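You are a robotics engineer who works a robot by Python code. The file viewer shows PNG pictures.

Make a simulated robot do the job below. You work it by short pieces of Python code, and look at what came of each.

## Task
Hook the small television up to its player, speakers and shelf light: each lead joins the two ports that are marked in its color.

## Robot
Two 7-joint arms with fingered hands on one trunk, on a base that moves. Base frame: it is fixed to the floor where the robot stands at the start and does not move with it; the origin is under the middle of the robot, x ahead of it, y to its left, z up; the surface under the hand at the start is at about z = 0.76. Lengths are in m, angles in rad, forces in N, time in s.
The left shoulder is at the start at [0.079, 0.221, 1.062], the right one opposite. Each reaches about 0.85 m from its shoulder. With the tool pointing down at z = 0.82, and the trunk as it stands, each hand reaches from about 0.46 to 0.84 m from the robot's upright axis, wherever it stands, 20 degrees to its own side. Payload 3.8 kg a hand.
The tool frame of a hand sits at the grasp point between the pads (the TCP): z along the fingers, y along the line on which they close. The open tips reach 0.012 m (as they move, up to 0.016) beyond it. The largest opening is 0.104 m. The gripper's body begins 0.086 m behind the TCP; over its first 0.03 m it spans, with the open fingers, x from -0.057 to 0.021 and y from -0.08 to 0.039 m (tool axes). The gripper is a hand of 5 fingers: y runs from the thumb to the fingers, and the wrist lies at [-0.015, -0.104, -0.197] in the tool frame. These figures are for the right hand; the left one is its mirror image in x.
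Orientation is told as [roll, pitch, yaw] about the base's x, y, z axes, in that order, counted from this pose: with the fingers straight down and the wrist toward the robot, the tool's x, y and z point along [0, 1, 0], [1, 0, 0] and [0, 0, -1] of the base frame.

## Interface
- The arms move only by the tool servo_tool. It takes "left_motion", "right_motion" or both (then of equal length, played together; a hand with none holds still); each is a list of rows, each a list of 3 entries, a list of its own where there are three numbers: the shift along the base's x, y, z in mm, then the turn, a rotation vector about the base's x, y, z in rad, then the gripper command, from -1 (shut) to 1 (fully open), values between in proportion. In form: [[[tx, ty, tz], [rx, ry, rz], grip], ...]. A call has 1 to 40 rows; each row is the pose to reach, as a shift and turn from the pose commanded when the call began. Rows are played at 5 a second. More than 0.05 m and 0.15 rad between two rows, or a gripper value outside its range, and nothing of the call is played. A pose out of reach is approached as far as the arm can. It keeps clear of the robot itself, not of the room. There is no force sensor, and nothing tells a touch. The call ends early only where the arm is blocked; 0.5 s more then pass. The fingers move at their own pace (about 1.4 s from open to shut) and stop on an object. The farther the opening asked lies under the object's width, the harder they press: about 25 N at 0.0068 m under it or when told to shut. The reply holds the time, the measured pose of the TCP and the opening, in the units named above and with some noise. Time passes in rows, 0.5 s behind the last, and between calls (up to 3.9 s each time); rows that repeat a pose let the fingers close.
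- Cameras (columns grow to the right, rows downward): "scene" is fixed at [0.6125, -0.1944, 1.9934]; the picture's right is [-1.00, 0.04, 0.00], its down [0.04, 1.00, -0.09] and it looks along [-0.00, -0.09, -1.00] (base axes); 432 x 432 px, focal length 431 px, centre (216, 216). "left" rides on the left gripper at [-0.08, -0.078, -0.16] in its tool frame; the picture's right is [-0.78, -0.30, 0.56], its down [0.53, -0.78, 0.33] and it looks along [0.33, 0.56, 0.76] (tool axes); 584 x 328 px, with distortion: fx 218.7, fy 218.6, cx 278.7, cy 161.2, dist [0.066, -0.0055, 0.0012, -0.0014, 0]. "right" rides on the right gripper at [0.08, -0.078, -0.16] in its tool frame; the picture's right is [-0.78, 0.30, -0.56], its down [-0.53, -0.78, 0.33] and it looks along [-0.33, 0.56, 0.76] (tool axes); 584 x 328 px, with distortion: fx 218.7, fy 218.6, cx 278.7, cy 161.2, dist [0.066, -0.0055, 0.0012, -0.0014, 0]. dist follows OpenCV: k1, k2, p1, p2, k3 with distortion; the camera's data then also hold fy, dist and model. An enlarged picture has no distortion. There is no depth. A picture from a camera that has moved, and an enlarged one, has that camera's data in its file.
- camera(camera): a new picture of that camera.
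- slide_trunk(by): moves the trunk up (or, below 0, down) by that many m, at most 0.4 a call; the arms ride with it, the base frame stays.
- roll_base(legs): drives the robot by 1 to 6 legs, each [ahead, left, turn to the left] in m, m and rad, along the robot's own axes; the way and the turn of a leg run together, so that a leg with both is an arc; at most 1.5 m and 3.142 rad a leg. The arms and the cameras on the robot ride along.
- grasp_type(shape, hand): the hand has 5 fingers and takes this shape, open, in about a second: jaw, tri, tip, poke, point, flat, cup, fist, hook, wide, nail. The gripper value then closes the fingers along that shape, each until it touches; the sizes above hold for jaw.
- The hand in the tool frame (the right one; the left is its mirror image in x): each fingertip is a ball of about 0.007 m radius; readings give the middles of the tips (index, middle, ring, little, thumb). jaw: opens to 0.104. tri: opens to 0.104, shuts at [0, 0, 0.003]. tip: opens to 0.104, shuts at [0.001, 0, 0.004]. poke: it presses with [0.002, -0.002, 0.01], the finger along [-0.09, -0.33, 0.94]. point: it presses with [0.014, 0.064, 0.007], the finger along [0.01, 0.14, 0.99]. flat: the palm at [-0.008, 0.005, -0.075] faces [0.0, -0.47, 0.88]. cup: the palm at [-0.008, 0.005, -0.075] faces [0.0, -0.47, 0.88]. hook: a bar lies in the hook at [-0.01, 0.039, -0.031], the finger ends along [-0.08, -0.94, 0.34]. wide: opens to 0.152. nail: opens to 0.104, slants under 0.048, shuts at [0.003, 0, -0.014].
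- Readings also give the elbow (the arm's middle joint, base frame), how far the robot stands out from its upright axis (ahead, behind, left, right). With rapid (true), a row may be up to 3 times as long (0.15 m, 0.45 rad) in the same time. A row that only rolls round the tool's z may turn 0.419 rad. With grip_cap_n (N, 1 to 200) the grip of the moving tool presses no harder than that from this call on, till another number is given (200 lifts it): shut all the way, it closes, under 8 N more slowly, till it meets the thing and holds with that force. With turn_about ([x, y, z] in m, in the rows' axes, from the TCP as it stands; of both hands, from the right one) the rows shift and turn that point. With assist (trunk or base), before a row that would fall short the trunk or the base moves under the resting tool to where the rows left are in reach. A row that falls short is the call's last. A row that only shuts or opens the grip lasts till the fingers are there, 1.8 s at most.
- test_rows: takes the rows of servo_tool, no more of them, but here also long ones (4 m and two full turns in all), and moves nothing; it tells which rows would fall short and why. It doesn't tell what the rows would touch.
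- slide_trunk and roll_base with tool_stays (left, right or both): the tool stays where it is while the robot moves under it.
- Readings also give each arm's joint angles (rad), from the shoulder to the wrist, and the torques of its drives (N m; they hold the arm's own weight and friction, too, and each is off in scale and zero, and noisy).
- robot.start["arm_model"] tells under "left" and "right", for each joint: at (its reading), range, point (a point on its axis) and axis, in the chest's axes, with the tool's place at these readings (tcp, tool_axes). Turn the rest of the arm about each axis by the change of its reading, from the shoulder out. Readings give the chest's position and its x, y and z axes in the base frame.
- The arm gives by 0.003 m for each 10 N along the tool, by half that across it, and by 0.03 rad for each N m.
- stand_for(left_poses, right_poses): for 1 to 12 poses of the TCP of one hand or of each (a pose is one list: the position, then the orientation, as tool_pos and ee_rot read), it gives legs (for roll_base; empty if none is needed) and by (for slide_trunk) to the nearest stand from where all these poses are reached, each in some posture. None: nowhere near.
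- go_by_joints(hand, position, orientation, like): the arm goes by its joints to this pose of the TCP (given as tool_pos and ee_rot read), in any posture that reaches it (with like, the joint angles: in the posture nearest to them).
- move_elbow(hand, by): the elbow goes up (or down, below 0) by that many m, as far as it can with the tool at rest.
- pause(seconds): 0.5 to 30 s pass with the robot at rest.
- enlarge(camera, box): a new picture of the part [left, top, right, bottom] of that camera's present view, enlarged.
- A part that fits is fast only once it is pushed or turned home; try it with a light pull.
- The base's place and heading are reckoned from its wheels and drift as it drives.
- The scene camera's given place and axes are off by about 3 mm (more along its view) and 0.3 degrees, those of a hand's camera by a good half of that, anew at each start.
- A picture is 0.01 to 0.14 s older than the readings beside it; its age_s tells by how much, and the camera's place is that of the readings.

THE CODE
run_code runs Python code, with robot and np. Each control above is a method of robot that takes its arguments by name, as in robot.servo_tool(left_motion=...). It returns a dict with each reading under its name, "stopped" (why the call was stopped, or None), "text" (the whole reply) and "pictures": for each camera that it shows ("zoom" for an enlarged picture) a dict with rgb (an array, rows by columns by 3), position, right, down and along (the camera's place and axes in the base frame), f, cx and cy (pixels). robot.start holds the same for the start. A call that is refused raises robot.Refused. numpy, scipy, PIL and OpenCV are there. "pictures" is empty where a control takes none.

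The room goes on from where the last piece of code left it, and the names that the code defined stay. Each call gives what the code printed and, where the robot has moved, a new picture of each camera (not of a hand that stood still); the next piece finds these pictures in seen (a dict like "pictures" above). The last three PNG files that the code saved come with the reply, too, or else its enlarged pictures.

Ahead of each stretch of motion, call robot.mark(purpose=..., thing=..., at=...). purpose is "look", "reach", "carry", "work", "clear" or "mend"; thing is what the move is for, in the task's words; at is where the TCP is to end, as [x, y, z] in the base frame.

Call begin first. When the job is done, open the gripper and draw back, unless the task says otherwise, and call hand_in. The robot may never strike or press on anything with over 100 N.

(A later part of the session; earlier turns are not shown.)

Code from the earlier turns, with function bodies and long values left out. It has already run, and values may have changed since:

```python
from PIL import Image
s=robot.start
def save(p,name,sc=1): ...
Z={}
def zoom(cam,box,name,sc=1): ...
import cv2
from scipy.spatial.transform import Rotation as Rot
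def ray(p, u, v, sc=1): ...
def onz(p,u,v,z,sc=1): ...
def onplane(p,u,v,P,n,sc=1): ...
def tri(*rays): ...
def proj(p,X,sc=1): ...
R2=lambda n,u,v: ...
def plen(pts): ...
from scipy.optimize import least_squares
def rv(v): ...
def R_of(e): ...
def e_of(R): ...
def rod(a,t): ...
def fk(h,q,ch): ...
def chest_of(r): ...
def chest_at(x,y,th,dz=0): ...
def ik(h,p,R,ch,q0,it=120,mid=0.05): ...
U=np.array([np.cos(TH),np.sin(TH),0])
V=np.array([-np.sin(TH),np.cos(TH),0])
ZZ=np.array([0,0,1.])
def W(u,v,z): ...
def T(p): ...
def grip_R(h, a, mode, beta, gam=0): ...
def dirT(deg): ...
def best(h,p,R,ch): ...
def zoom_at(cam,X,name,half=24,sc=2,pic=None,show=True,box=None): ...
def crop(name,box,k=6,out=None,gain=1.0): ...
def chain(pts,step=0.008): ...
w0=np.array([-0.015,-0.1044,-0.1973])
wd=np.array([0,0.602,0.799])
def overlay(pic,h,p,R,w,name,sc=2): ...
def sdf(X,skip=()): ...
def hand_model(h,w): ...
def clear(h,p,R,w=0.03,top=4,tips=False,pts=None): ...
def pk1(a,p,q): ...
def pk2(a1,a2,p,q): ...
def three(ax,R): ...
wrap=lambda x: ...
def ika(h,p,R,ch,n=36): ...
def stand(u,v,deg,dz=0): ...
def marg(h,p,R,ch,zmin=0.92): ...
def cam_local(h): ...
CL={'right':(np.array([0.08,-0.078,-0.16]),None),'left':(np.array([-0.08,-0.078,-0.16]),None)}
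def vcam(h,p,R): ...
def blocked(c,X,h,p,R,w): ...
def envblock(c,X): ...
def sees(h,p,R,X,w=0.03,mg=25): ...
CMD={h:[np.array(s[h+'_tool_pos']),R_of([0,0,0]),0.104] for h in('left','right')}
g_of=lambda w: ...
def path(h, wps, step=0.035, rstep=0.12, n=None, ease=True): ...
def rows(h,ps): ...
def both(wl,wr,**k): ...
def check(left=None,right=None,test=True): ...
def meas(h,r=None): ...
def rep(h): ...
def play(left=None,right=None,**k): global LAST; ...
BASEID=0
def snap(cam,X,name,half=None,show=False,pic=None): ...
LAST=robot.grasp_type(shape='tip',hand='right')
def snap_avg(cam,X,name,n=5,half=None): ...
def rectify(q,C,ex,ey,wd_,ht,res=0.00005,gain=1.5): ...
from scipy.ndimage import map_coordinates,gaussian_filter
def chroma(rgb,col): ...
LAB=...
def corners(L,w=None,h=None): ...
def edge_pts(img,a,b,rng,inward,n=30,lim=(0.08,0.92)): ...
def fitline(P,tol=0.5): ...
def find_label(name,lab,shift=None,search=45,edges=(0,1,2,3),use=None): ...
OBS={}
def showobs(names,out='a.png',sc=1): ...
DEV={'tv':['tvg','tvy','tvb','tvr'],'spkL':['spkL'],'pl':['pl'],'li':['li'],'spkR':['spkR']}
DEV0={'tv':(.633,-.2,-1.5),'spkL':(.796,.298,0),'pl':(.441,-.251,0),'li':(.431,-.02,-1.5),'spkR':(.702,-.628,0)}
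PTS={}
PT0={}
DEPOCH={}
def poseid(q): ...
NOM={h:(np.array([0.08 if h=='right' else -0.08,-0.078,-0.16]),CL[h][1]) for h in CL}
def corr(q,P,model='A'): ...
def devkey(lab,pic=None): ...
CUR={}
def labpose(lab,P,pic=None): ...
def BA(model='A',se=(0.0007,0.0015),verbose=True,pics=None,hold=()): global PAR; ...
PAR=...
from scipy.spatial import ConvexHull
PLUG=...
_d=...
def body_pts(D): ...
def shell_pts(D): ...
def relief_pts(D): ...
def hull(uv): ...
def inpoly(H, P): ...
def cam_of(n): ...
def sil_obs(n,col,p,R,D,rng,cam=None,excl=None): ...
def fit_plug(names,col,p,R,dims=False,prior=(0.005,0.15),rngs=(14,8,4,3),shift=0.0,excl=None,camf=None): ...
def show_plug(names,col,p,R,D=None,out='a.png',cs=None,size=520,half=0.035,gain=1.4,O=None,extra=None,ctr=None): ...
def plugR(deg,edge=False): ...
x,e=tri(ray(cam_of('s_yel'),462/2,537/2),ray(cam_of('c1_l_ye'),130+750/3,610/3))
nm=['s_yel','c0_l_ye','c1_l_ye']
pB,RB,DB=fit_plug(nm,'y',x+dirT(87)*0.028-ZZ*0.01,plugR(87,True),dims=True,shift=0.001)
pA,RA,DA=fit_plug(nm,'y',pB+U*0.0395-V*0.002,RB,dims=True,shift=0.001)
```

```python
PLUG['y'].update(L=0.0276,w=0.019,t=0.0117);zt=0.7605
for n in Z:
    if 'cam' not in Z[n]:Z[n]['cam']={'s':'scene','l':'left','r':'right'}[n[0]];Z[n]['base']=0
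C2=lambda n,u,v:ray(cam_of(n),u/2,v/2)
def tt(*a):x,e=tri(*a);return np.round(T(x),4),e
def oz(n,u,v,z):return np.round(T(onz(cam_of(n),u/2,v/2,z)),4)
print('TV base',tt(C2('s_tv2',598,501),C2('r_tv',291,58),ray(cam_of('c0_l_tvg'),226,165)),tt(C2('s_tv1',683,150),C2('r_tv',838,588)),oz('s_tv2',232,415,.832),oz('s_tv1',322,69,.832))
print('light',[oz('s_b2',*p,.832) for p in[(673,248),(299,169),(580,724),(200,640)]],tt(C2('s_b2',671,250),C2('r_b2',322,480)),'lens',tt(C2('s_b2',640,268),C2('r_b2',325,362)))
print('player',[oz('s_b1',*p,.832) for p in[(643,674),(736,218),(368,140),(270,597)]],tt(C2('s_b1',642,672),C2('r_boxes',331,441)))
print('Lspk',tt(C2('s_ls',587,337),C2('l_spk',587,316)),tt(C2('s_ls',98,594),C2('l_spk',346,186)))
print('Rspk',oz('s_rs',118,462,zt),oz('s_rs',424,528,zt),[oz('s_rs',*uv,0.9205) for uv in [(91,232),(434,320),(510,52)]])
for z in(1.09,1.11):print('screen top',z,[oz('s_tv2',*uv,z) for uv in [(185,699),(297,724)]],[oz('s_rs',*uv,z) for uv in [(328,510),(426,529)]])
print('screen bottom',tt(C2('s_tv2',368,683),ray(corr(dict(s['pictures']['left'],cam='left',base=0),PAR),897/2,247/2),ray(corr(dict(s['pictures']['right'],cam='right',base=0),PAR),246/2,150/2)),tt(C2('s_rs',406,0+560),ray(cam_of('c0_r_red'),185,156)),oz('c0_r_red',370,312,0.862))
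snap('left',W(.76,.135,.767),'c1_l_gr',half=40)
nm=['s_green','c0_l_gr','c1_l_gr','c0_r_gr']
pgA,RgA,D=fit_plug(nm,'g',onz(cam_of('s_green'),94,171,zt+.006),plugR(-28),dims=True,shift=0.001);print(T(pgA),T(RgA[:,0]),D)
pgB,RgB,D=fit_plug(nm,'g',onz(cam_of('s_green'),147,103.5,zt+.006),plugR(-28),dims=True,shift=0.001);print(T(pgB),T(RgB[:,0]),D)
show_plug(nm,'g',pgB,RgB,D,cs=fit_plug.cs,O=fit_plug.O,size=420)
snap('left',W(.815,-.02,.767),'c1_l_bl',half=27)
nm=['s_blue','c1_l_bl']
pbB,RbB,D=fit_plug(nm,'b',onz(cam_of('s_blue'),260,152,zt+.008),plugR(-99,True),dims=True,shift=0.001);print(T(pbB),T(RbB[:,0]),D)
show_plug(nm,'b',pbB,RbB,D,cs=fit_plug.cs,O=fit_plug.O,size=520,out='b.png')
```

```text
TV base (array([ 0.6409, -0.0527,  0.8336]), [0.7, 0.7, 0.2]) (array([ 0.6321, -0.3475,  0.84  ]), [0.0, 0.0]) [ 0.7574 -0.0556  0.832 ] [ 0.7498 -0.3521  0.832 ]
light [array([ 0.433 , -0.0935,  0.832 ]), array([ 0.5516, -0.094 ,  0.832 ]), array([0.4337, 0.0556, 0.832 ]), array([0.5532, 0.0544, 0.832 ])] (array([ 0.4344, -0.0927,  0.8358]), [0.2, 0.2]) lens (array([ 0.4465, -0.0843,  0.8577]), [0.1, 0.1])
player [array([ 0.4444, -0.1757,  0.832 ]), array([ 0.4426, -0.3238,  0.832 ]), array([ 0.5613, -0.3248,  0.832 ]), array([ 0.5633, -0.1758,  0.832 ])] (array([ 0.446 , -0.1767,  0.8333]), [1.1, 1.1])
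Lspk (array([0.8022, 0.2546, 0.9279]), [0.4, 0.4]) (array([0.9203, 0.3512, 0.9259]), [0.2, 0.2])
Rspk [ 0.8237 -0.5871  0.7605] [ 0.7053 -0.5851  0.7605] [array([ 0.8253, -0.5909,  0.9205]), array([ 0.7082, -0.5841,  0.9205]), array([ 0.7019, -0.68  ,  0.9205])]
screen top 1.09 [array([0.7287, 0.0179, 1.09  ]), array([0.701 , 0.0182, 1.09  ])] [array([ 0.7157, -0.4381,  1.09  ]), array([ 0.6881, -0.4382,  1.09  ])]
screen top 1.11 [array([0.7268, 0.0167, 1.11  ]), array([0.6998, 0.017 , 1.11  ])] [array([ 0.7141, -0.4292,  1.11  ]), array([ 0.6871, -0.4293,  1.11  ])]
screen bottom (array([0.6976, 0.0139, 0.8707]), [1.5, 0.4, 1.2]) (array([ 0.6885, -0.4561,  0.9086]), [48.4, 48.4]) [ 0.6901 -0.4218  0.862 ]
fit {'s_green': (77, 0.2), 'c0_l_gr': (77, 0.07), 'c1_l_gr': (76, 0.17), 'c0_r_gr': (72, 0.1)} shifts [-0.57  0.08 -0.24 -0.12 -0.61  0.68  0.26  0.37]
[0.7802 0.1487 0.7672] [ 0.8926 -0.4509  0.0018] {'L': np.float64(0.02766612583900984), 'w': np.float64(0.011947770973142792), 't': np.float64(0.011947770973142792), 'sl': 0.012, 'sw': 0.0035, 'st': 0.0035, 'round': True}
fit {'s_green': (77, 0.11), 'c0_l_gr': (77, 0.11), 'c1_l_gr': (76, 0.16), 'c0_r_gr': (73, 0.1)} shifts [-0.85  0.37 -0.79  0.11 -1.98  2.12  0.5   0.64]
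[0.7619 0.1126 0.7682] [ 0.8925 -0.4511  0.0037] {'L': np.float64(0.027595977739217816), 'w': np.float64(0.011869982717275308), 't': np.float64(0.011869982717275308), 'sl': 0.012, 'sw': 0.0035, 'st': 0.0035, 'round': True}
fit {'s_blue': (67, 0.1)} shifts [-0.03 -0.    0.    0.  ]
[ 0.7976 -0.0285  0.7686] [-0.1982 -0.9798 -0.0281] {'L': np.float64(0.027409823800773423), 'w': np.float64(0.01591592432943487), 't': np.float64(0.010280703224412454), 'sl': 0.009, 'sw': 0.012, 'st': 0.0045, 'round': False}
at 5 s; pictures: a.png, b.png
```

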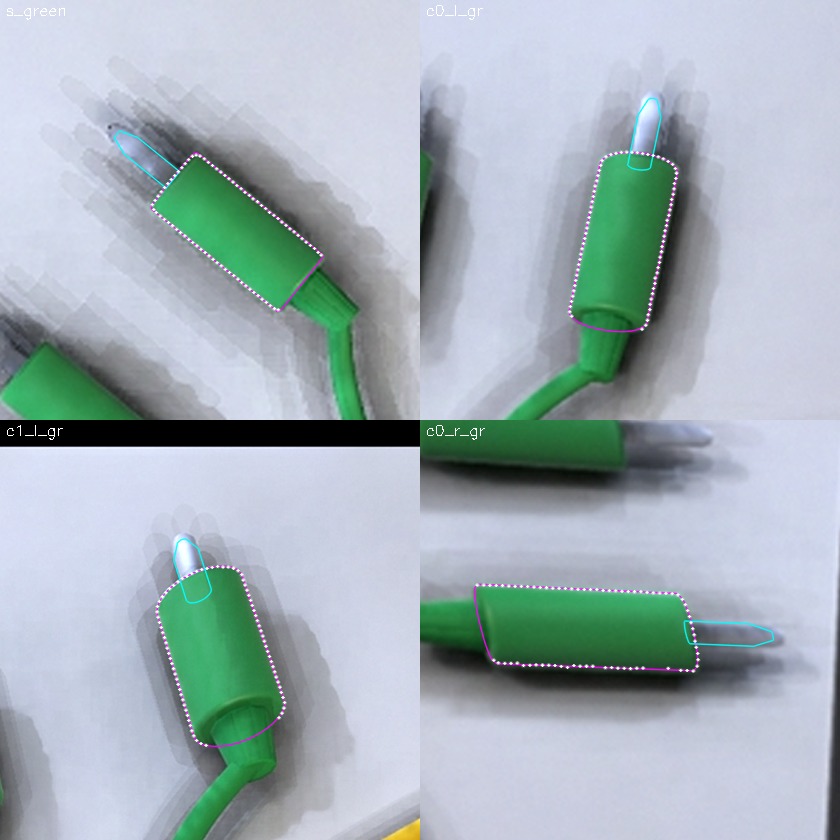

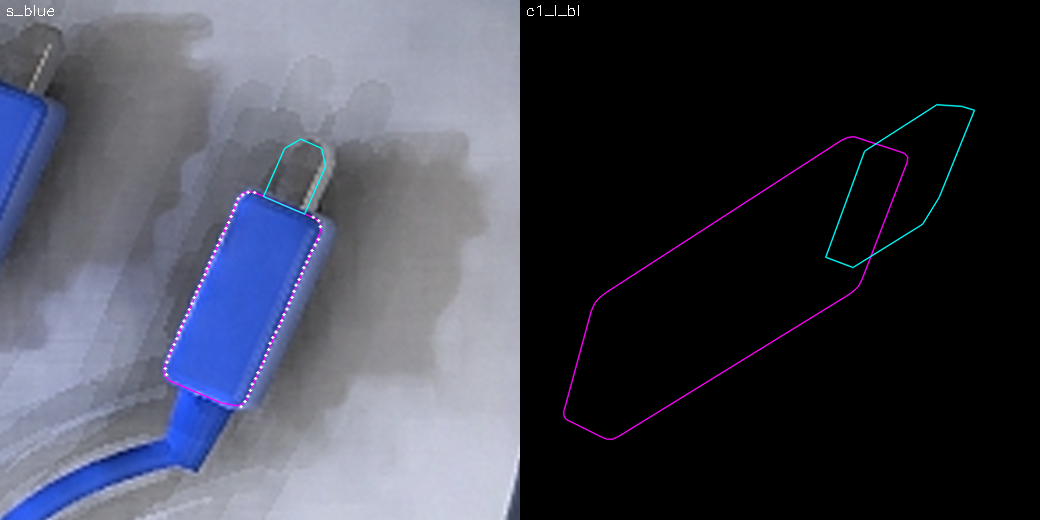

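```python
for c in 'gr':PLUG[c].update(L=0.0276,w=0.0119,t=0.0119,sl=0.0133)
PLUG['b'].update(L=0.0276,w=0.017,t=0.0117)
def add_plug_pts(key,names,col,p,R,**k):
    p,R,D=fit_plug(names,col,p,R,shift=0.004,**k);c=p-R[:,0]*0.014
    if key not in PT0:PT0[key]=c
    for n in names:PTS[(n,key)]=proj(fit_plug.cs[n],c)[0]
    return p,R
pgA,RgA=add_plug_pts('gA0',['s_green','c0_l_gr','c1_l_gr','c0_r_gr'],'g',pgA,RgA)
pgB,RgB=add_plug_pts('gB0',['s_green','c0_l_gr','c1_l_gr','c0_r_gr'],'g',pgB,RgB)
pA,RA=add_plug_pts('yA0',['s_yel','c0_l_ye','c1_l_ye'],'y',pA,RA)
pB,RB=add_plug_pts('yB0',['s_yel','c0_l_ye','c1_l_ye'],'y',pB,RB)
prA,RrA=add_plug_pts('rA0',['c0_s_red','c0_r_red'],'r',onz(cam_of('c0_s_red'),199,170,zt+.006),plugR(-3))
snap('right',W(.654,.317,.77),'c1_r_ye')
p_,R_=add_plug_pts('yB0',['s_yel','c0_l_ye','c1_l_ye','c1_r_ye'],'y',pB,RB);show_plug(['c1_r_ye'],'y',p_,R_,cs=fit_plug.cs,O=fit_plug.O)
for m in 'BA':
    PAR={};BA(m,se=(0.0003,0.0006),verbose=2)
    print({k:np.round(T(PT0[k]+PAR[('p',k)]),4) for k in PT0})
```

```text
fit {'s_green': (77, 0.15), 'c0_l_gr': (77, 0.07), 'c1_l_gr': (75, 0.1), 'c0_r_gr': (72, 0.1)} shifts [-1.62  0.59 -1.19 -0.34 -2.16  1.42  0.68 -0.13]
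fit {'s_green': (77, 0.11), 'c0_l_gr': (77, 0.12), 'c1_l_gr': (75, 0.12), 'c0_r_gr': (73, 0.12)} shifts [-1.14  0.61 -1.22 -0.17 -2.49  1.8   0.51 -0.07]
fit {'s_yel': (78, 0.14), 'c0_l_ye': (77, 0.1), 'c1_l_ye': (71, 0.12)} shifts [-0.29 -0.19  0.46 -0.16  0.47  0.03]
fit {'s_yel': (78, 0.15), 'c0_l_ye': (77, 0.07), 'c1_l_ye': (79, 0.11)} shifts [-0.89 -0.2   0.27 -1.05  0.07 -0.81]
fit {'c0_s_red': (77, 0.12), 'c0_r_red': (76, 0.23)} shifts [ 2.28  0.07  1.6  -1.02]
fit {'s_yel': (78, 0.16), 'c0_l_ye': (77, 0.09), 'c1_l_ye': (79, 0.09), 'c1_r_ye': (72, 0.17)} shifts [-0.77 -0.28  0.44 -0.95  0.26 -0.75 -1.29  0.72]
model B cost 63.5 n 128
('g',) [-10.34   0.13   2.31   0.05] +- [1.6 0.1 0.1 0.1]
('m', 'left') [ 0.28 -0.61 -0.74  1.44 -0.51 -0.36] +- [1.  1.  1.2 1.4 1.4 1.6]
('e', ('left', (np.float64(0.511), np.float64(-0.036), np.float64(1.284)), 0)) [ 0.04  0.01  0.03  0.02 -0.1   0.  ] +- [0.3 0.3 0.3 0.6 0.6 0.6]
('m', 'scene') [-0.97 -0.36  0.07  1.38 -3.25  0.65] +- [2.5 2.5 1.7 1.9 2.  2.5]
('e', ('left', (np.float64(0.645), np.float64(0.078), np.float64(0.996)), 0)) [-0.04 -0.02 -0.02 -0.01  0.05 -0.01] +- [0.3 0.3 0.3 0.6 0.6 0.6]
('m', 'right') [ 0.93 -0.5   1.12  0.23  1.58 -1.24] +- [1.  0.8 1.1 1.6 1.2 1.4]
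('e', ('right', (np.float64(0.356), np.float64(-0.361), np.float64(1.379)), 0)) [-0.01 -0.03 -0.   -0.07  0.03 -0.02] +- [0.3 0.3 0.3 0.6 0.6 0.5]
('e', ('right', (np.float64(0.249), np.float64(-0.35), np.float64(1.055)), 0)) [ 0.    0.04 -0.    0.03 -0.01  0.06] +- [0.3 0.3 0.3 0.6 0.6 0.6]
spkL [0.8009 0.3023 0.7985] -0.62
tvg [ 0.64   -0.0968  0.7982] -1.53
tvy [ 0.6381 -0.1669  0.7982] -1.53
tvb [ 0.6362 -0.2369  0.7982] -1.53
tvr [ 0.6343 -0.3069  0.7982] -1.53
pl [ 0.4449 -0.2507  0.7988] -0.84
li [ 0.4346 -0.0189  0.7987] -0.61
{('c0_l_spk', 'spkL'): 0.54, ('c1_l_spk', 'spkL'): 0.52, ('c1_r_tvg', 'tvg'): 0.53, ('s_green', 'gA0'): 1.18, ('c0_l_gr', 'gA0'): 1.07, ('c1_l_gr', 'gA0'): 1.04, ('s_green', 'gB0'): 1.6, ('c0_l_gr', 'gB0'): 1.25, ('c1_l_gr', 'gB0'): 1.12, ('s_yel', 'yA0'): 0.63, ('c0_l_ye', 'yA0'): 1.15, ('c1_l_ye', 'yA0'): 0.5, ('s_yel', 'yB0'): 1.02, ('c0_l_ye', 'yB0'): 1.69, ('c1_l_ye', 'yB0'): 1.02, ('c1_r_ye', 'yB0'): 0.8}
{'gA0': array([0.7696, 0.1545, 0.7664]), 'gB0': array([0.752 , 0.119 , 0.7661]), 'yA0': array([0.6937, 0.3122, 0.7719]), 'yB0': array([0.6539, 0.3138, 0.7734]), 'rA0': array([ 0.7733, -0.5246,  0.7706])}
model A cost 14.1 n 128
('g',) [-11.91   0.16   2.41   0.02] +- [1.7 0.1 0.1 0.1]
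('m', 'left') [ 0.21  0.4  -2.89 -0.63 -0.92  3.33] +- [1.  1.  1.4 1.4 1.4 1.7]
('e', ('left', (np.float64(0.511), np.float64(-0.036), np.float64(1.284)), 0)) [-0.07  0.28  0.26  0.56 -0.18  0.09] +- [0.3 0.3 0.3 0.6 0.6 0.6]
('m', 'scene') [-1.43 -0.05  0.28  0.53 -2.29  1.33] +- [2.5 2.4 1.7 1.9 2.  2.3]
('e', ('left', (np.float64(0.645), np.float64(0.078), np.float64(0.996)), 0)) [-0.06 -0.3  -0.21 -0.34  0.34 -0.16] +- [0.3 0.3 0.3 0.6 0.6 0.6]
('m', 'right') [-0.77  0.46  2.32  0.39 -0.13 -1.33] +- [1.  0.8 1.2 1.5 1.1 1.4]
('e', ('right', (np.float64(0.356), np.float64(-0.361), np.float64(1.379)), 0)) [ 0.04  0.06  0.    0.09 -0.05  0.17] +- [0.3 0.3 0.3 0.6 0.6 0.5]
('e', ('right', (np.float64(0.249), np.float64(-0.35), np.float64(1.055)), 0)) [ 0.08 -0.05 -0.03 -0.04 -0.1  -0.13] +- [0.3 0.3 0.3 0.6 0.6 0.5]
spkL [0.8005 0.3036 0.7977] -0.6
tvg [ 0.6388 -0.0962  0.7969] -1.47
tvy [ 0.637  -0.1662  0.7969] -1.47
tvb [ 0.6352 -0.2362  0.7969] -1.47
tvr [ 0.6334 -0.3062  0.7969] -1.47
pl [ 0.4444 -0.2503  0.7967] -0.69
li [ 0.4334 -0.0193  0.7967] -0.55
{}
{'gA0': array([0.7682, 0.1552, 0.7661]), 'gB0': array([0.7504, 0.1195, 0.766 ]), 'yA0': array([0.6931, 0.3144, 0.7695]), 'yB0': array([0.6532, 0.3167, 0.7693]), 'rA0': array([ 0.7722, -0.5237,  0.7693])}
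at 5 s; pictures: a.png
```

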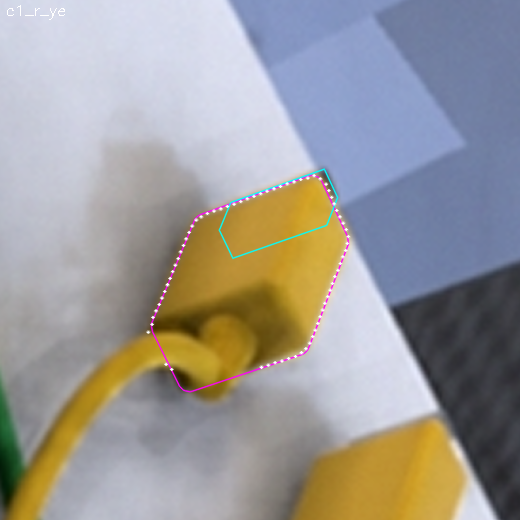

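```python
ENV={'table':(0.378,0.94,-0.70,0.37,0,zt),'rim':(0.915,0.94,-0.70,0.37,0,0.84),'tvbase':(0.6315,0.757,-0.350,-0.052,0,0.835),'screen':(0.687,0.73,-0.437,0.018,0.865,1.11),
 'light':(0.433,0.553,-0.094,0.056,0,0.836),'lens':(0.441,0.545,-0.086,0.048,0,0.858),'player':(0.443,0.563,-0.325,-0.175,0,0.835),'Lspk':(0.800,0.921,0.253,0.353,0,0.928),'Rspk':(0.702,0.825,-0.682,-0.584,0,0.928),'cab':(-1,0.17,-2,-0.88,0,2)}
Mr=(CL['right'][1]+np.diag([-1,1,1])@CL['left'][1]@np.diag([-1,1,1]))/2;uu,_,vv=np.linalg.svd(Mr);Mr=uu@vv
NOM={'right':(np.array([0.08,-0.078,-0.16]),Mr),'left':(np.array([-0.08,-0.078,-0.16]),np.diag([-1,1,1])@Mr@np.diag([-1,1,1]))}
def hand_pose(q):
    # hand pose (calibrated world) from a picture of that hand's camera
    h=q['cam'];P={k:v for k,v in PAR.items() if k[0]!='m'};c=corr(q,P);M=np.array([c['right'],c['down'],c['along']]).T;R=M@NOM[h][1].T
    return c['position']-R@NOM[h][0],R
def now(h):
    q=robot.camera(camera=h)['pictures'][h];q['cam']=h;q['base']=BASEID;return q
for h in('left','right'):
    p,R=hand_pose(now(h));pm,Rm=meas(h);print(h,'true-reading mm',np.round(1000*T(p-pm),1),Rot.from_matrix(R@Rm.T).as_rotvec())
p,R=hand_pose(now('left'))
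snap('left',p+R@[0,0,-0.003],'c1_l_tips',half=45);snap('right',p+R@[0,0,-0.03],'c1_r_lh',half=27)
def circ(c,X,r):
    d=X-c['position'];d/=np.linalg.norm(d);e=np.cross(d,ZZ);e/=np.linalg.norm(e);f=np.cross(d,e);t=np.linspace(0,2*np.pi,40)[:,None];return X+r*(np.cos(t)*e+np.sin(t)*f)
def show_balls(n,Xs,r,out,k=2,gain=1.6):
    c=cam_of(n);im=cv2.resize(np.clip(Z[n]['rgb']*gain,0,255).astype(np.uint8),None,fx=k,fy=k,interpolation=cv2.INTER_CUBIC)
    for X in Xs:cv2.polylines(im,[np.round((proj(c,circ(c,X,r),k)-.5)*8).astype(np.int32)],True,(255,0,255),1,cv2.LINE_AA,3)
    Image.fromarray(im).save(out)
tips=[p+R@np.array(x) for x in LAST['left_fingertips']]
show_balls('c1_l_tips',tips,0.007,'a.png');show_balls('c1_r_lh',tips,0.007,'b.png',3)
```

```text
left true-reading mm [ 0.3  0.7 -0.3] [-0.0013  0.     -0.0019]
right true-reading mm [-1.2  1.5  0.1] [-0.002  -0.0018  0.0005]
at 5 s; pictures: a.png, b.png
```

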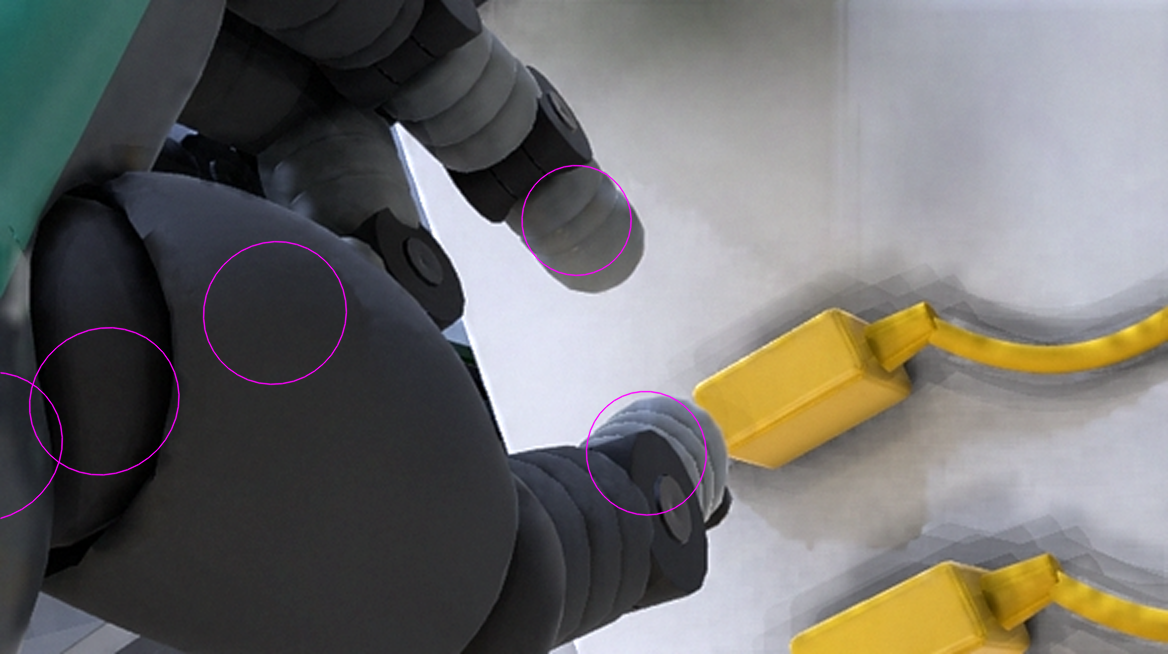

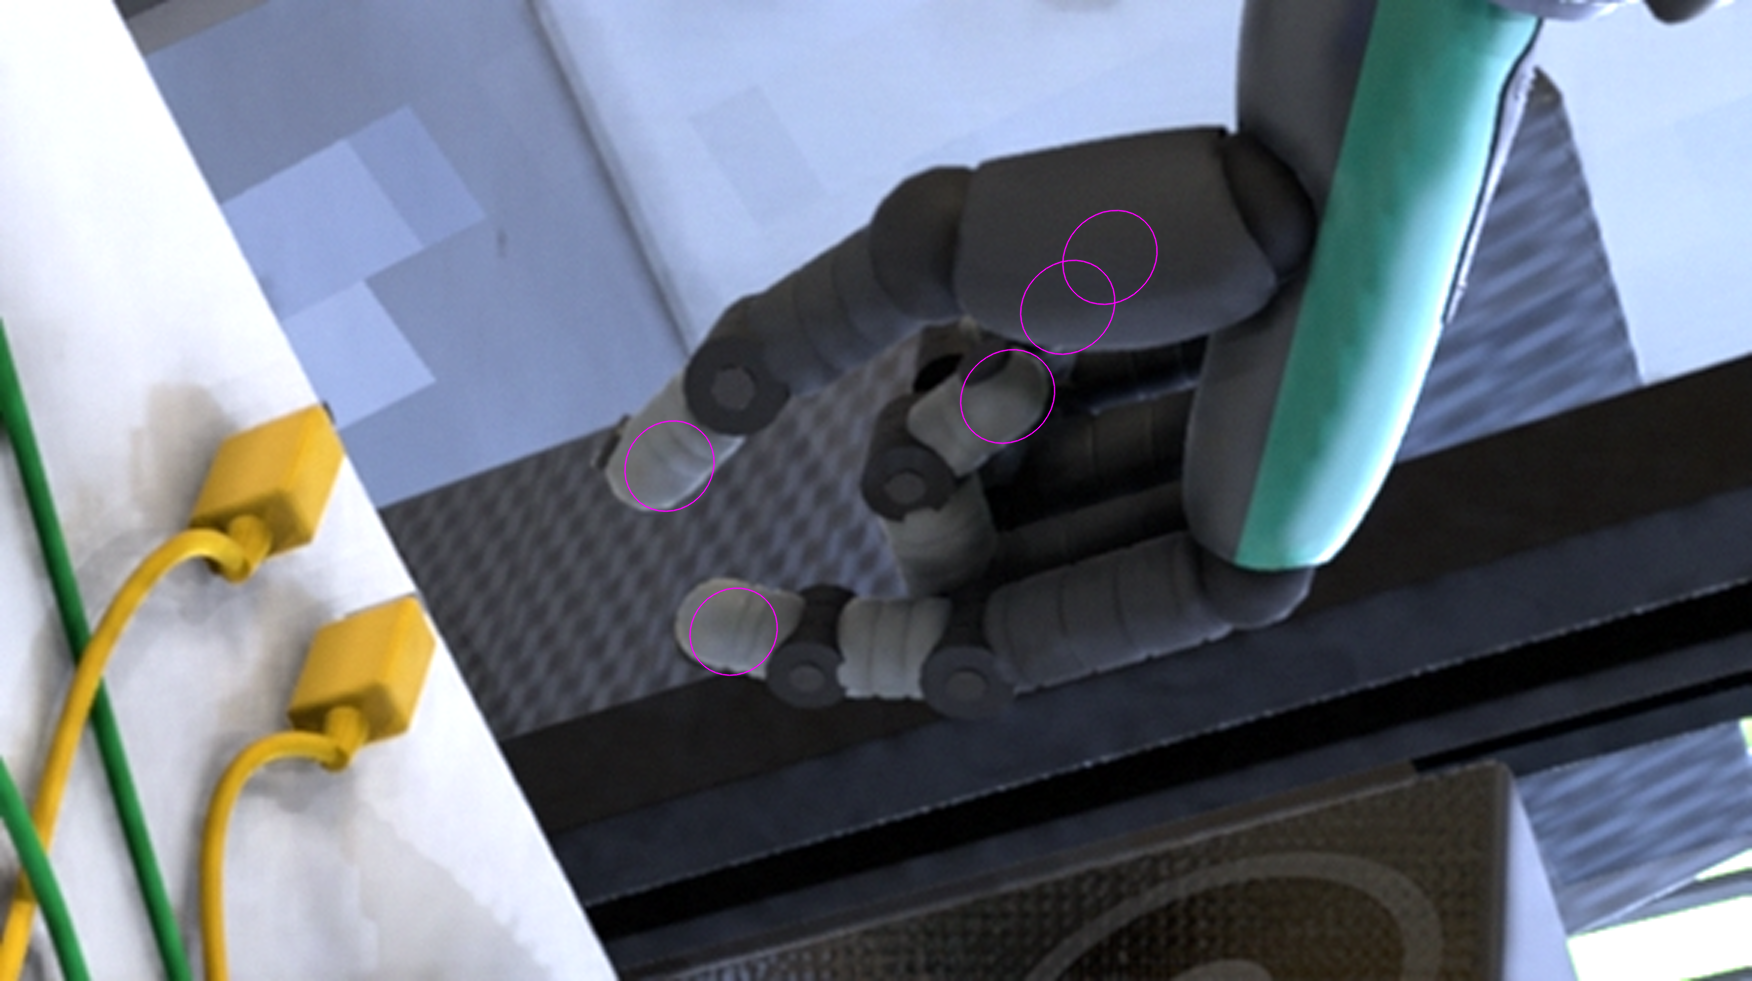

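```python
p,R=hand_pose(now('left'))
def toolxy(u,v,x): return np.round(R.T@(onplane(cam_of('c1_r_lh'),u/3,v/3,p+R[:,0]*x,R[:,0])-p),4)
for n,uvx in dict(iDIP=(806,678,-.009),iPIP=(968,682,-.012),iMCP=(1255,575,-.011),tIP=(735,387,-.008),tMCP=(925,245,-.003),tCMC=(1260,215,-.008),mDIP=(905,485,.001),mPIP=(940,560,0.009),itip=(720,625,-.001),ttip=(652,465,0),iend=(676,627,-.001),tend=(607,480,0),nail=(596,462,0)).items():print(n,toolxy(*uvx))
def t2(a,b):x,e=tri(ray(cam_of('c1_r_lh'),a[0]/3,a[1]/3),ray(cam_of('c1_l_tips'),b[0]/2,b[1]/2));return np.round(R.T@(x-p),4),e
print('iDIP',t2((806,678),(562,107)),'tIP',t2((735,387),(672,507)),'mDIP',t2((905,485),(423,263)),'itip',t2((720,625),(590,239)),'ttip',t2((652,465),(667,459)))
print(R.T@(cam_of('c1_r_lh')['position']-p))
print(np.mean([robot.start['left_fingertips'],],0))
```

```text
iDIP [-0.009   0.0232 -0.0076]
iPIP [-0.012   0.031  -0.0322]
iMCP [-0.011   0.0279 -0.0776]
tIP [-0.008  -0.03   -0.0152]
tMCP [-0.003  -0.0391 -0.0477]
tCMC [-0.008  -0.0278 -0.0936]
mDIP [ 0.001   0.0005 -0.0306]
mPIP [ 0.009   0.0199 -0.0288]
itip [-0.001   0.0134  0.0047]
ttip [ 0.     -0.0179  0.0046]
iend [-0.001   0.0112  0.0116]
tend [ 0.     -0.018   0.0123]
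nail [ 0.     -0.0217  0.0127]
iDIP (array([-0.0098,  0.0231, -0.008 ]), [0.4, 0.4]) tIP (array([-0.0091, -0.0301, -0.0155]), [0.4, 0.4]) mDIP (array([ 0.0019,  0.0014, -0.0304]), [0.4, 0.4]) itip (array([-0.0013,  0.013 ,  0.0047]), [0.2, 0.2]) ttip (array([-0.0009, -0.018 ,  0.0043]), [0.3, 0.3])
[-0.6057 -0.3251 -0.2194]
[[-0.0063  0.0576  0.0027]
 [ 0.0112  0.0586  0.0041]
 [ 0.0277  0.0599 -0.0002]
 [ 0.0429  0.0561 -0.02  ]
 [-0.0006 -0.0587  0.0026]]
at 5 s; pictures: none, as the robot has not moved
```

```python
def hand_model(h,w):
    S={};g=w/2+0.005;dg=g-0.0155
    S['itip']=[np.array((0.001,g,0.0045,.0075))];S['ttip']=[np.array((0,-g,0.0045,.0075))]
    S['index']=chain([(0.002,g+0.009-0.2*dg,-0.008,.008),(0.004,0.032+0.3*dg,-0.032,.009),(0.009,0.028,-0.078,.012)])
    S['thumb']=chain([(0.001,-g-0.013+0.3*dg,-0.015,.0085),(0.002,-0.038-0.1*dg,-0.048,.012),(0.004,-0.028,-0.072,.019),(0.006,-0.027,-0.094,.014)])
    S['mid']=chain([(-0.008,0.029,-0.078,.011),(-0.009,0.021,-0.031,.009),(-0.009,0.001,-0.0305,.008),(-0.009,-0.0045,-0.047,.007)])
    S['ring']=chain([(-0.026,0.025,-0.08,.011),(-0.026,0.018,-0.038,.009),(-0.025,-0.001,-0.039,.008),(-0.025,-0.0075,-0.056,.007)])
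    S['little']=chain([(-0.046,0.012,-0.082,.012),(-0.041,0.011,-0.048,.0085),(-0.038,-0.004,-0.048,.0075),(-0.0355,-0.008,-0.062,.007)])
    S['palm']=sum([chain([(x,0.018+dy,-0.084,.016),(x*0.75-0.004,-0.035,-0.115,.021)]) for x,dy in [(0.007,0),(-0.01,0.003),(-0.026,0),(-0.042,-0.008)]],[])
    S['wrist']=chain([(*(w0+0.085*wd),.032),(*(w0+0.04*wd),.036),(*w0,.052)])
    al=np.array([-0.33,0.56,0.76]);c=np.array([0.08,-0.078,-0.16])-0.012*al
    S['cam']=[np.array([*c,.020])]+chain([(*c,.008),(*(w0+0.04*wd),.008)])
    names=sum([[k]*len(v) for k,v in S.items()],[]);A=np.array(sum(S.values(),[]))
    if h=='left':A[:,0]*=-1
    return A,names
PIN={'left':np.array([-0.001,-0.0025,0.0046]),'right':np.array([0.001,-0.001,0.0046])}
def bias(h):
    # calibrated pose minus commanded pose, as the hand stands
    p,R=hand_pose(now(h));return p-CMD[h][0],R@CMD[h][1].T
def tcp_for(h,pinch,R,b=None):
    b=b or (np.zeros(3),np.eye(3));return pinch-R@PIN[h]-b[0],b[1].T@R
bl=bias('left');print(T(bl[0]),Rot.from_matrix(bl[1]).as_rotvec())
Ry=grip_R('left',dirT(86.6),'L',28)
pp,RR=tcp_for('left',W(0.702,0.3108,zt+0.034),Ry,(bl[0],np.eye(3)))
pl=path('left',[(pp,RR,0.037)],step=0.02);check(pl)
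robot.mark(purpose='reach',thing='yellow lead plug',at=list(pp-ZZ*0.02))
play(pl)
p,R=hand_pose(now('left'));print(T(p+R@PIN['left']),LAST['left_fingertips'])
snap('left',p+R@[0,0,0.012],'c2_l_tips',half=45);snap('right',p+R@[0,0,-0.005],'c2_r_lh',half=27)
tips=[p+R@np.array(x) for x in LAST['left_fingertips']]
show_balls('c2_l_tips',tips,0.007,'a.png');show_balls('c2_r_lh',tips,0.007,'b.png',3)
```

```text
[0.0012 0.0006 0.0014] [ 0.0016 -0.004  -0.0022]
left 5 rows; min clear ((35, 'table', 'index'), 4)
every row is in reach
left fingertips at the last pose, as now bent (base frame): [[0.772, 0.12, 0.795], [0.75, 0.112, 0.845], [0.75, 0.123, 0.859], [0.751, 0.13, 0.87], [0.742, 0.131, 0.796]]
left T [0.7027 0.3105 0.7985] err mm [-0.6  1.7  0.8] rot [-0.002 -0.003  0.002] w 0.0387 q [ 1.47  0.23 -1.18  0.96  0.47 -1.15  0.31] elb [0.28 0.34 0.98]
[0.703  0.312  0.7935] [[0.0004, 0.0258, 0.0038], [0.0088, -0.004, -0.0462], [0.025, -0.0068, -0.0548], [0.0374, -0.0077, -0.0613], [0.0009, -0.027, 0.0032]]
at 7 s; pictures: scene, left, a.png, b.png
```

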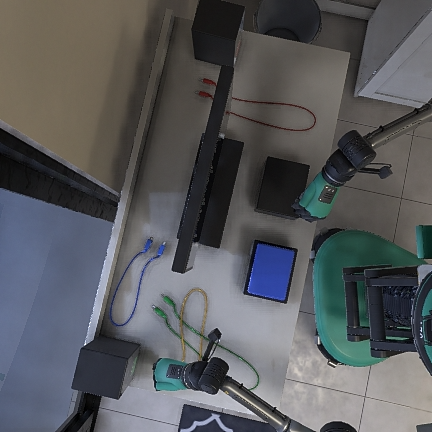

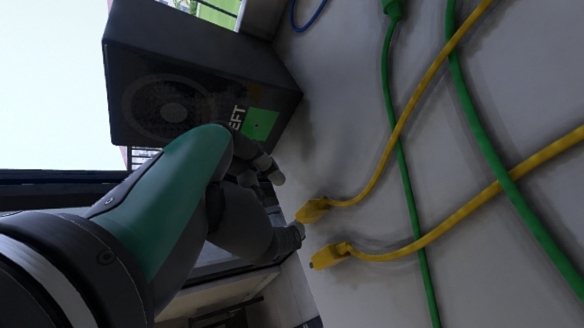

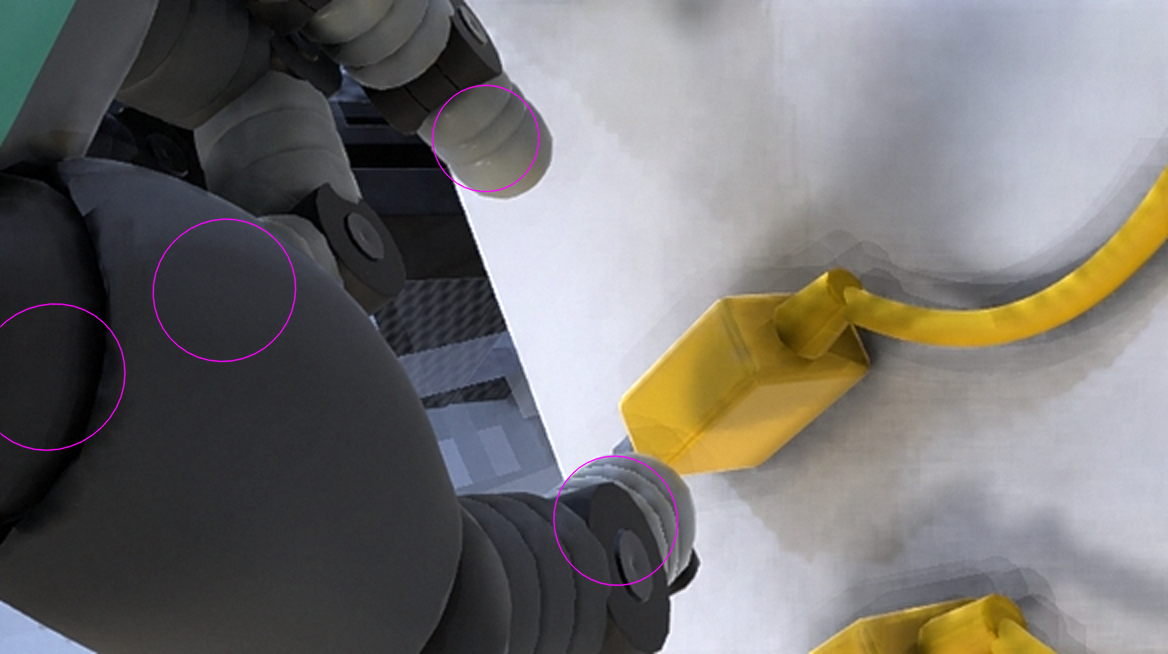

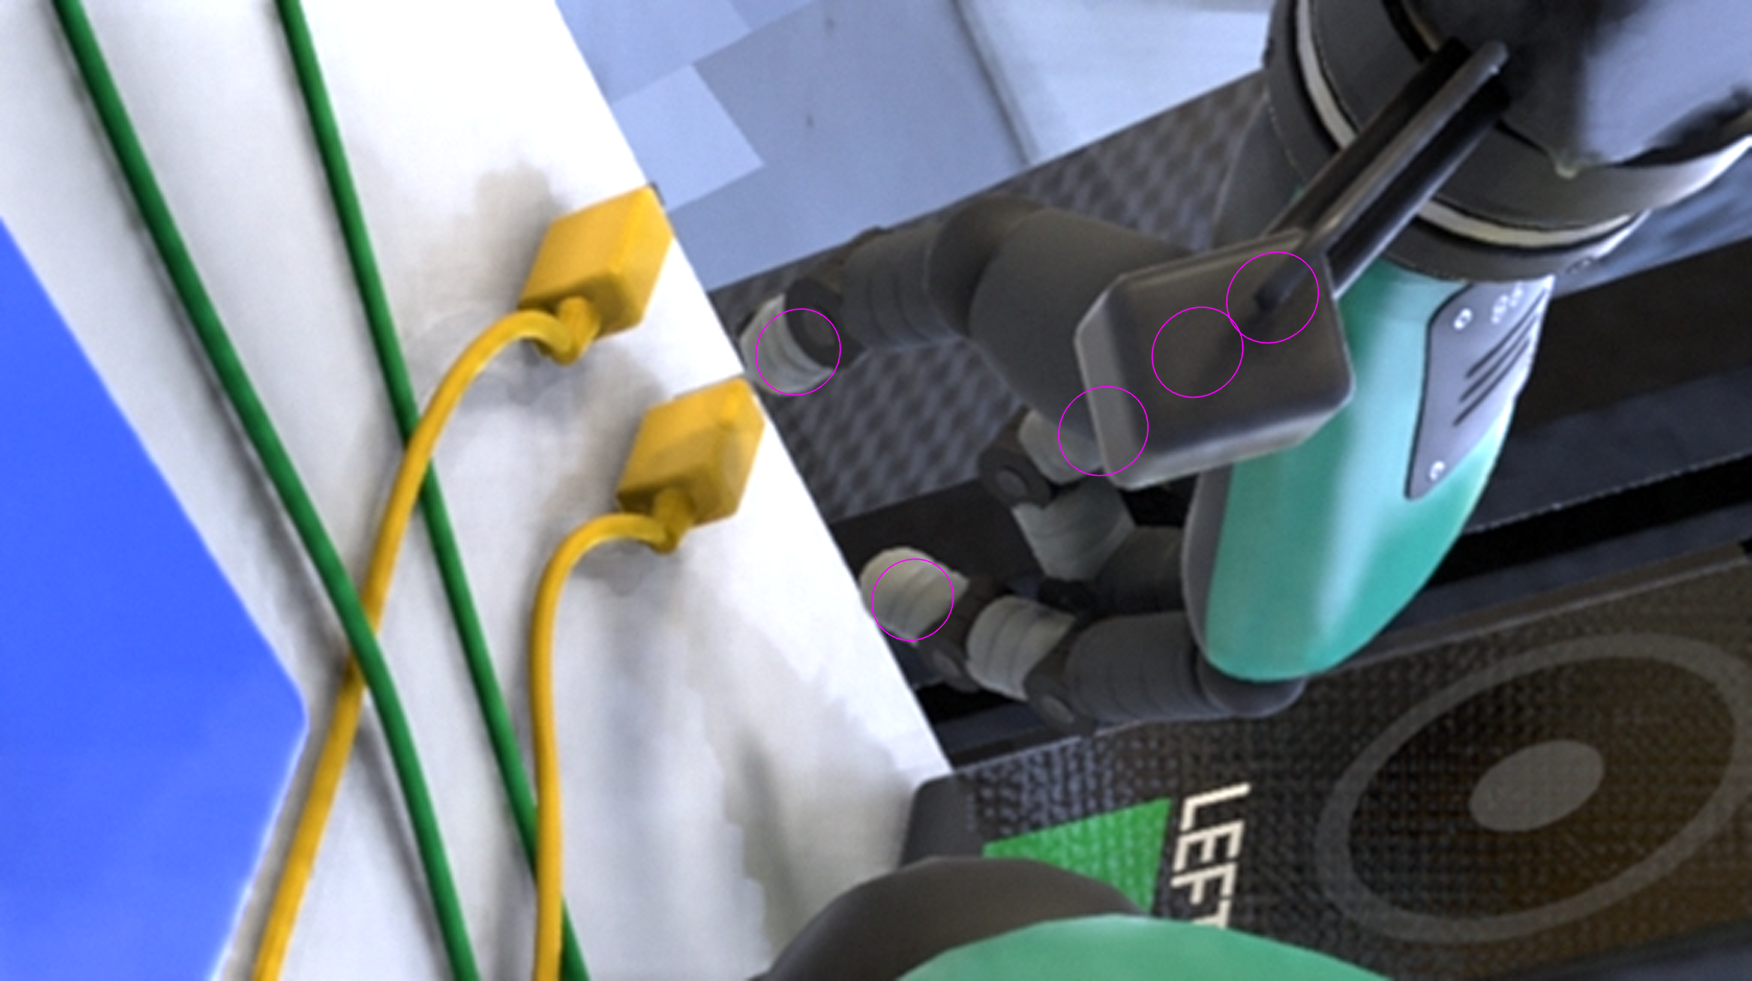

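```python
snap('left',LAB['spkL']['c'],'c2_l_spk',half=36);print(find_label('c2_l_spk','spkL'))
snap('left',W(.673,.315,.77),'c2_l_ye',half=50)
pA,RA=add_plug_pts('yA0',['s_yel','c0_l_ye','c1_l_ye','c2_l_ye','c1_r_ye'],'y',pA,RA)
pB,RB=add_plug_pts('yB0',['s_yel','c0_l_ye','c1_l_ye','c2_l_ye','c1_r_ye'],'y',pB,RB)
BA(se=(0.0003,0.0006),verbose=2);print({k:np.round(T(PT0[k]+PAR[('p',k)]),4) for k in PT0})
p,R=hand_pose(now('left'))
def t3(a,b):x,e=tri(ray(cam_of('c2_r_lh'),a[0]/3,a[1]/3),ray(cam_of('c2_l_tips'),b[0]/2,b[1]/2));return np.round(T(x),4),np.round(R.T@(x-p),4),e
print('index',t3((903,590),(499,146)),'thumb',t3((786,348),(631,517)))
```

```text
{0: 26, 1: 30, 2: 30, 3: 8}
fit {'s_yel': (79, 0.12), 'c0_l_ye': (77, 0.12), 'c1_l_ye': (71, 0.17), 'c2_l_ye': (69, 0.08), 'c1_r_ye': (69, 0.1)} shifts [-0.38  0.33 -0.14 -0.01 -0.15  0.2   0.2  -0.78 -0.99  0.06]
fit {'s_yel': (78, 0.18), 'c0_l_ye': (77, 0.14), 'c1_l_ye': (78, 0.16), 'c2_l_ye': (74, 0.15), 'c1_r_ye': (72, 0.19)} shifts [ 0.77  0.13  0.6   0.92  0.82  1.05  1.42 -0.45 -2.4  -0.15]
model A cost 19.4 n 142
('g',) [-11.7    0.2    2.34   0.07] +- [1.4 0.1 0.1 0.1]
('m', 'left') [-0.47  1.23 -3.37  0.24 -1.02  1.71] +- [0.8 0.8 0.9 1.3 1.3 1.5]
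('e', ('left', (np.float64(0.511), np.float64(-0.036), np.float64(1.284)), 0)) [-0.04  0.32  0.31  0.64 -0.2   0.08] +- [0.3 0.3 0.3 0.6 0.6 0.5]
('m', 'scene') [-1.43 -0.38 -1.13  0.23 -2.7   0.25] +- [2.5 2.4 1.4 1.8 2.  2.2]
('e', ('left', (np.float64(0.645), np.float64(0.078), np.float64(0.996)), 0)) [ 0.23 -0.34 -0.48 -0.33  0.24 -0.24] +- [0.3 0.3 0.3 0.6 0.6 0.6]
('m', 'right') [-0.61  0.5   1.91  1.01  0.21 -1.62] +- [0.8 0.7 0.9 1.4 1.  1.3]
('e', ('right', (np.float64(0.356), np.float64(-0.361), np.float64(1.379)), 0)) [ 0.02  0.1   0.07  0.2  -0.09  0.25] +- [0.3 0.3 0.3 0.6 0.6 0.5]
('e', ('right', (np.float64(0.249), np.float64(-0.35), np.float64(1.055)), 0)) [ 0.14 -0.05 -0.08 -0.07 -0.22 -0.2 ] +- [0.3 0.3 0.3 0.6 0.6 0.5]
('e', ('left', (np.float64(0.641), np.float64(0.01), np.float64(0.901)), 0)) [-0.39 -0.03  0.13 -0.14  0.05  0.12] +- [0.3 0.3 0.3 0.6 0.6 0.6]
spkL [0.8006 0.3045 0.7977] -0.51
tvg [ 0.639  -0.096   0.7971] -1.44
tvy [ 0.6372 -0.1661  0.7971] -1.44
tvb [ 0.6354 -0.2361  0.7971] -1.44
tvr [ 0.6337 -0.3061  0.7971] -1.44
pl [ 0.4445 -0.2503  0.7969] -0.68
li [ 0.4333 -0.0193  0.7971] -0.53
{}
{'gA0': array([0.7685, 0.1558, 0.7661]), 'gB0': array([0.7506, 0.12  , 0.7661]), 'yA0': array([0.693 , 0.315 , 0.7698]), 'yB0': array([0.6531, 0.3172, 0.7698]), 'rA0': array([ 0.7733, -0.5242,  0.7685])}
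index (array([0.7274, 0.3097, 0.7957]), array([-0.0007,  0.0224,  0.0025]), [0.2, 0.2]) thumb (array([0.6776, 0.3154, 0.794 ]), array([ 0.001 , -0.0277,  0.0051]), [0.4, 0.4])
at 7 s; pictures: 124_zoom.png, 126_zoom.png
```

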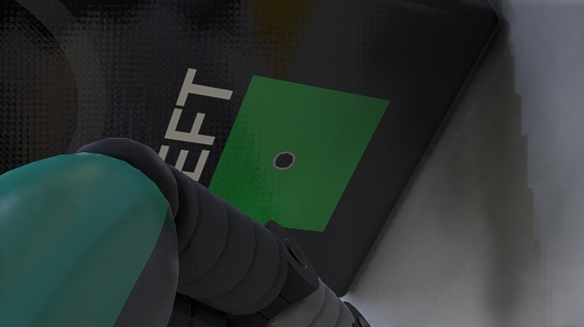

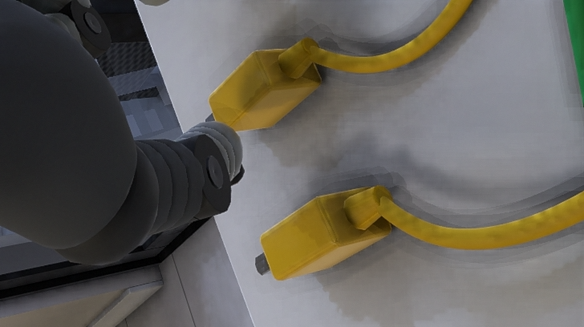

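```python
def rel(h,ds,w=None):
    p,R,w_=CMD[h];return [(p+np.array(d)/1000,R,w_ if w is None else (w[i] if hasattr(w,'__len__') else w)) for i,d in enumerate(ds)]
yy=Ry[:,1];print(T(yy))
ds=[-ZZ*9-V*1,-ZZ*17-V*1,-ZZ*20+yy*1-V,-ZZ*18+yy*5.5-V,-ZZ*15.5+yy*10-V,-ZZ*13+yy*14.5-V,-ZZ*11.5+yy*17.5-V]
robot.mark(purpose='work',thing='yellow lead plug',at=list(CMD['left'][0]+ds[-1]/1000))
play(rel('left',ds))
p,R=hand_pose(now('left'));print(T(p+R@PIN['left']))
snap('left',W(.705,.313,.768),'c3_l',half=45,show=True);snap('right',W(.705,.313,.768),'c3_r',show=True)
```

```text
[ 0.9982 -0.0593 -0.    ]
left T [0.7206 0.3067 0.7862] err mm [-0.1 -0.   0. ] rot [-0.004 -0.002  0.003] w 0.0381 q [ 1.49  0.13 -1.17  0.78  0.46 -1.07  0.27] elb [0.29 0.31 0.98]
[0.719  0.3078 0.7826]
at 9 s; pictures: scene, left, c3_l.png, c3_r.png
```

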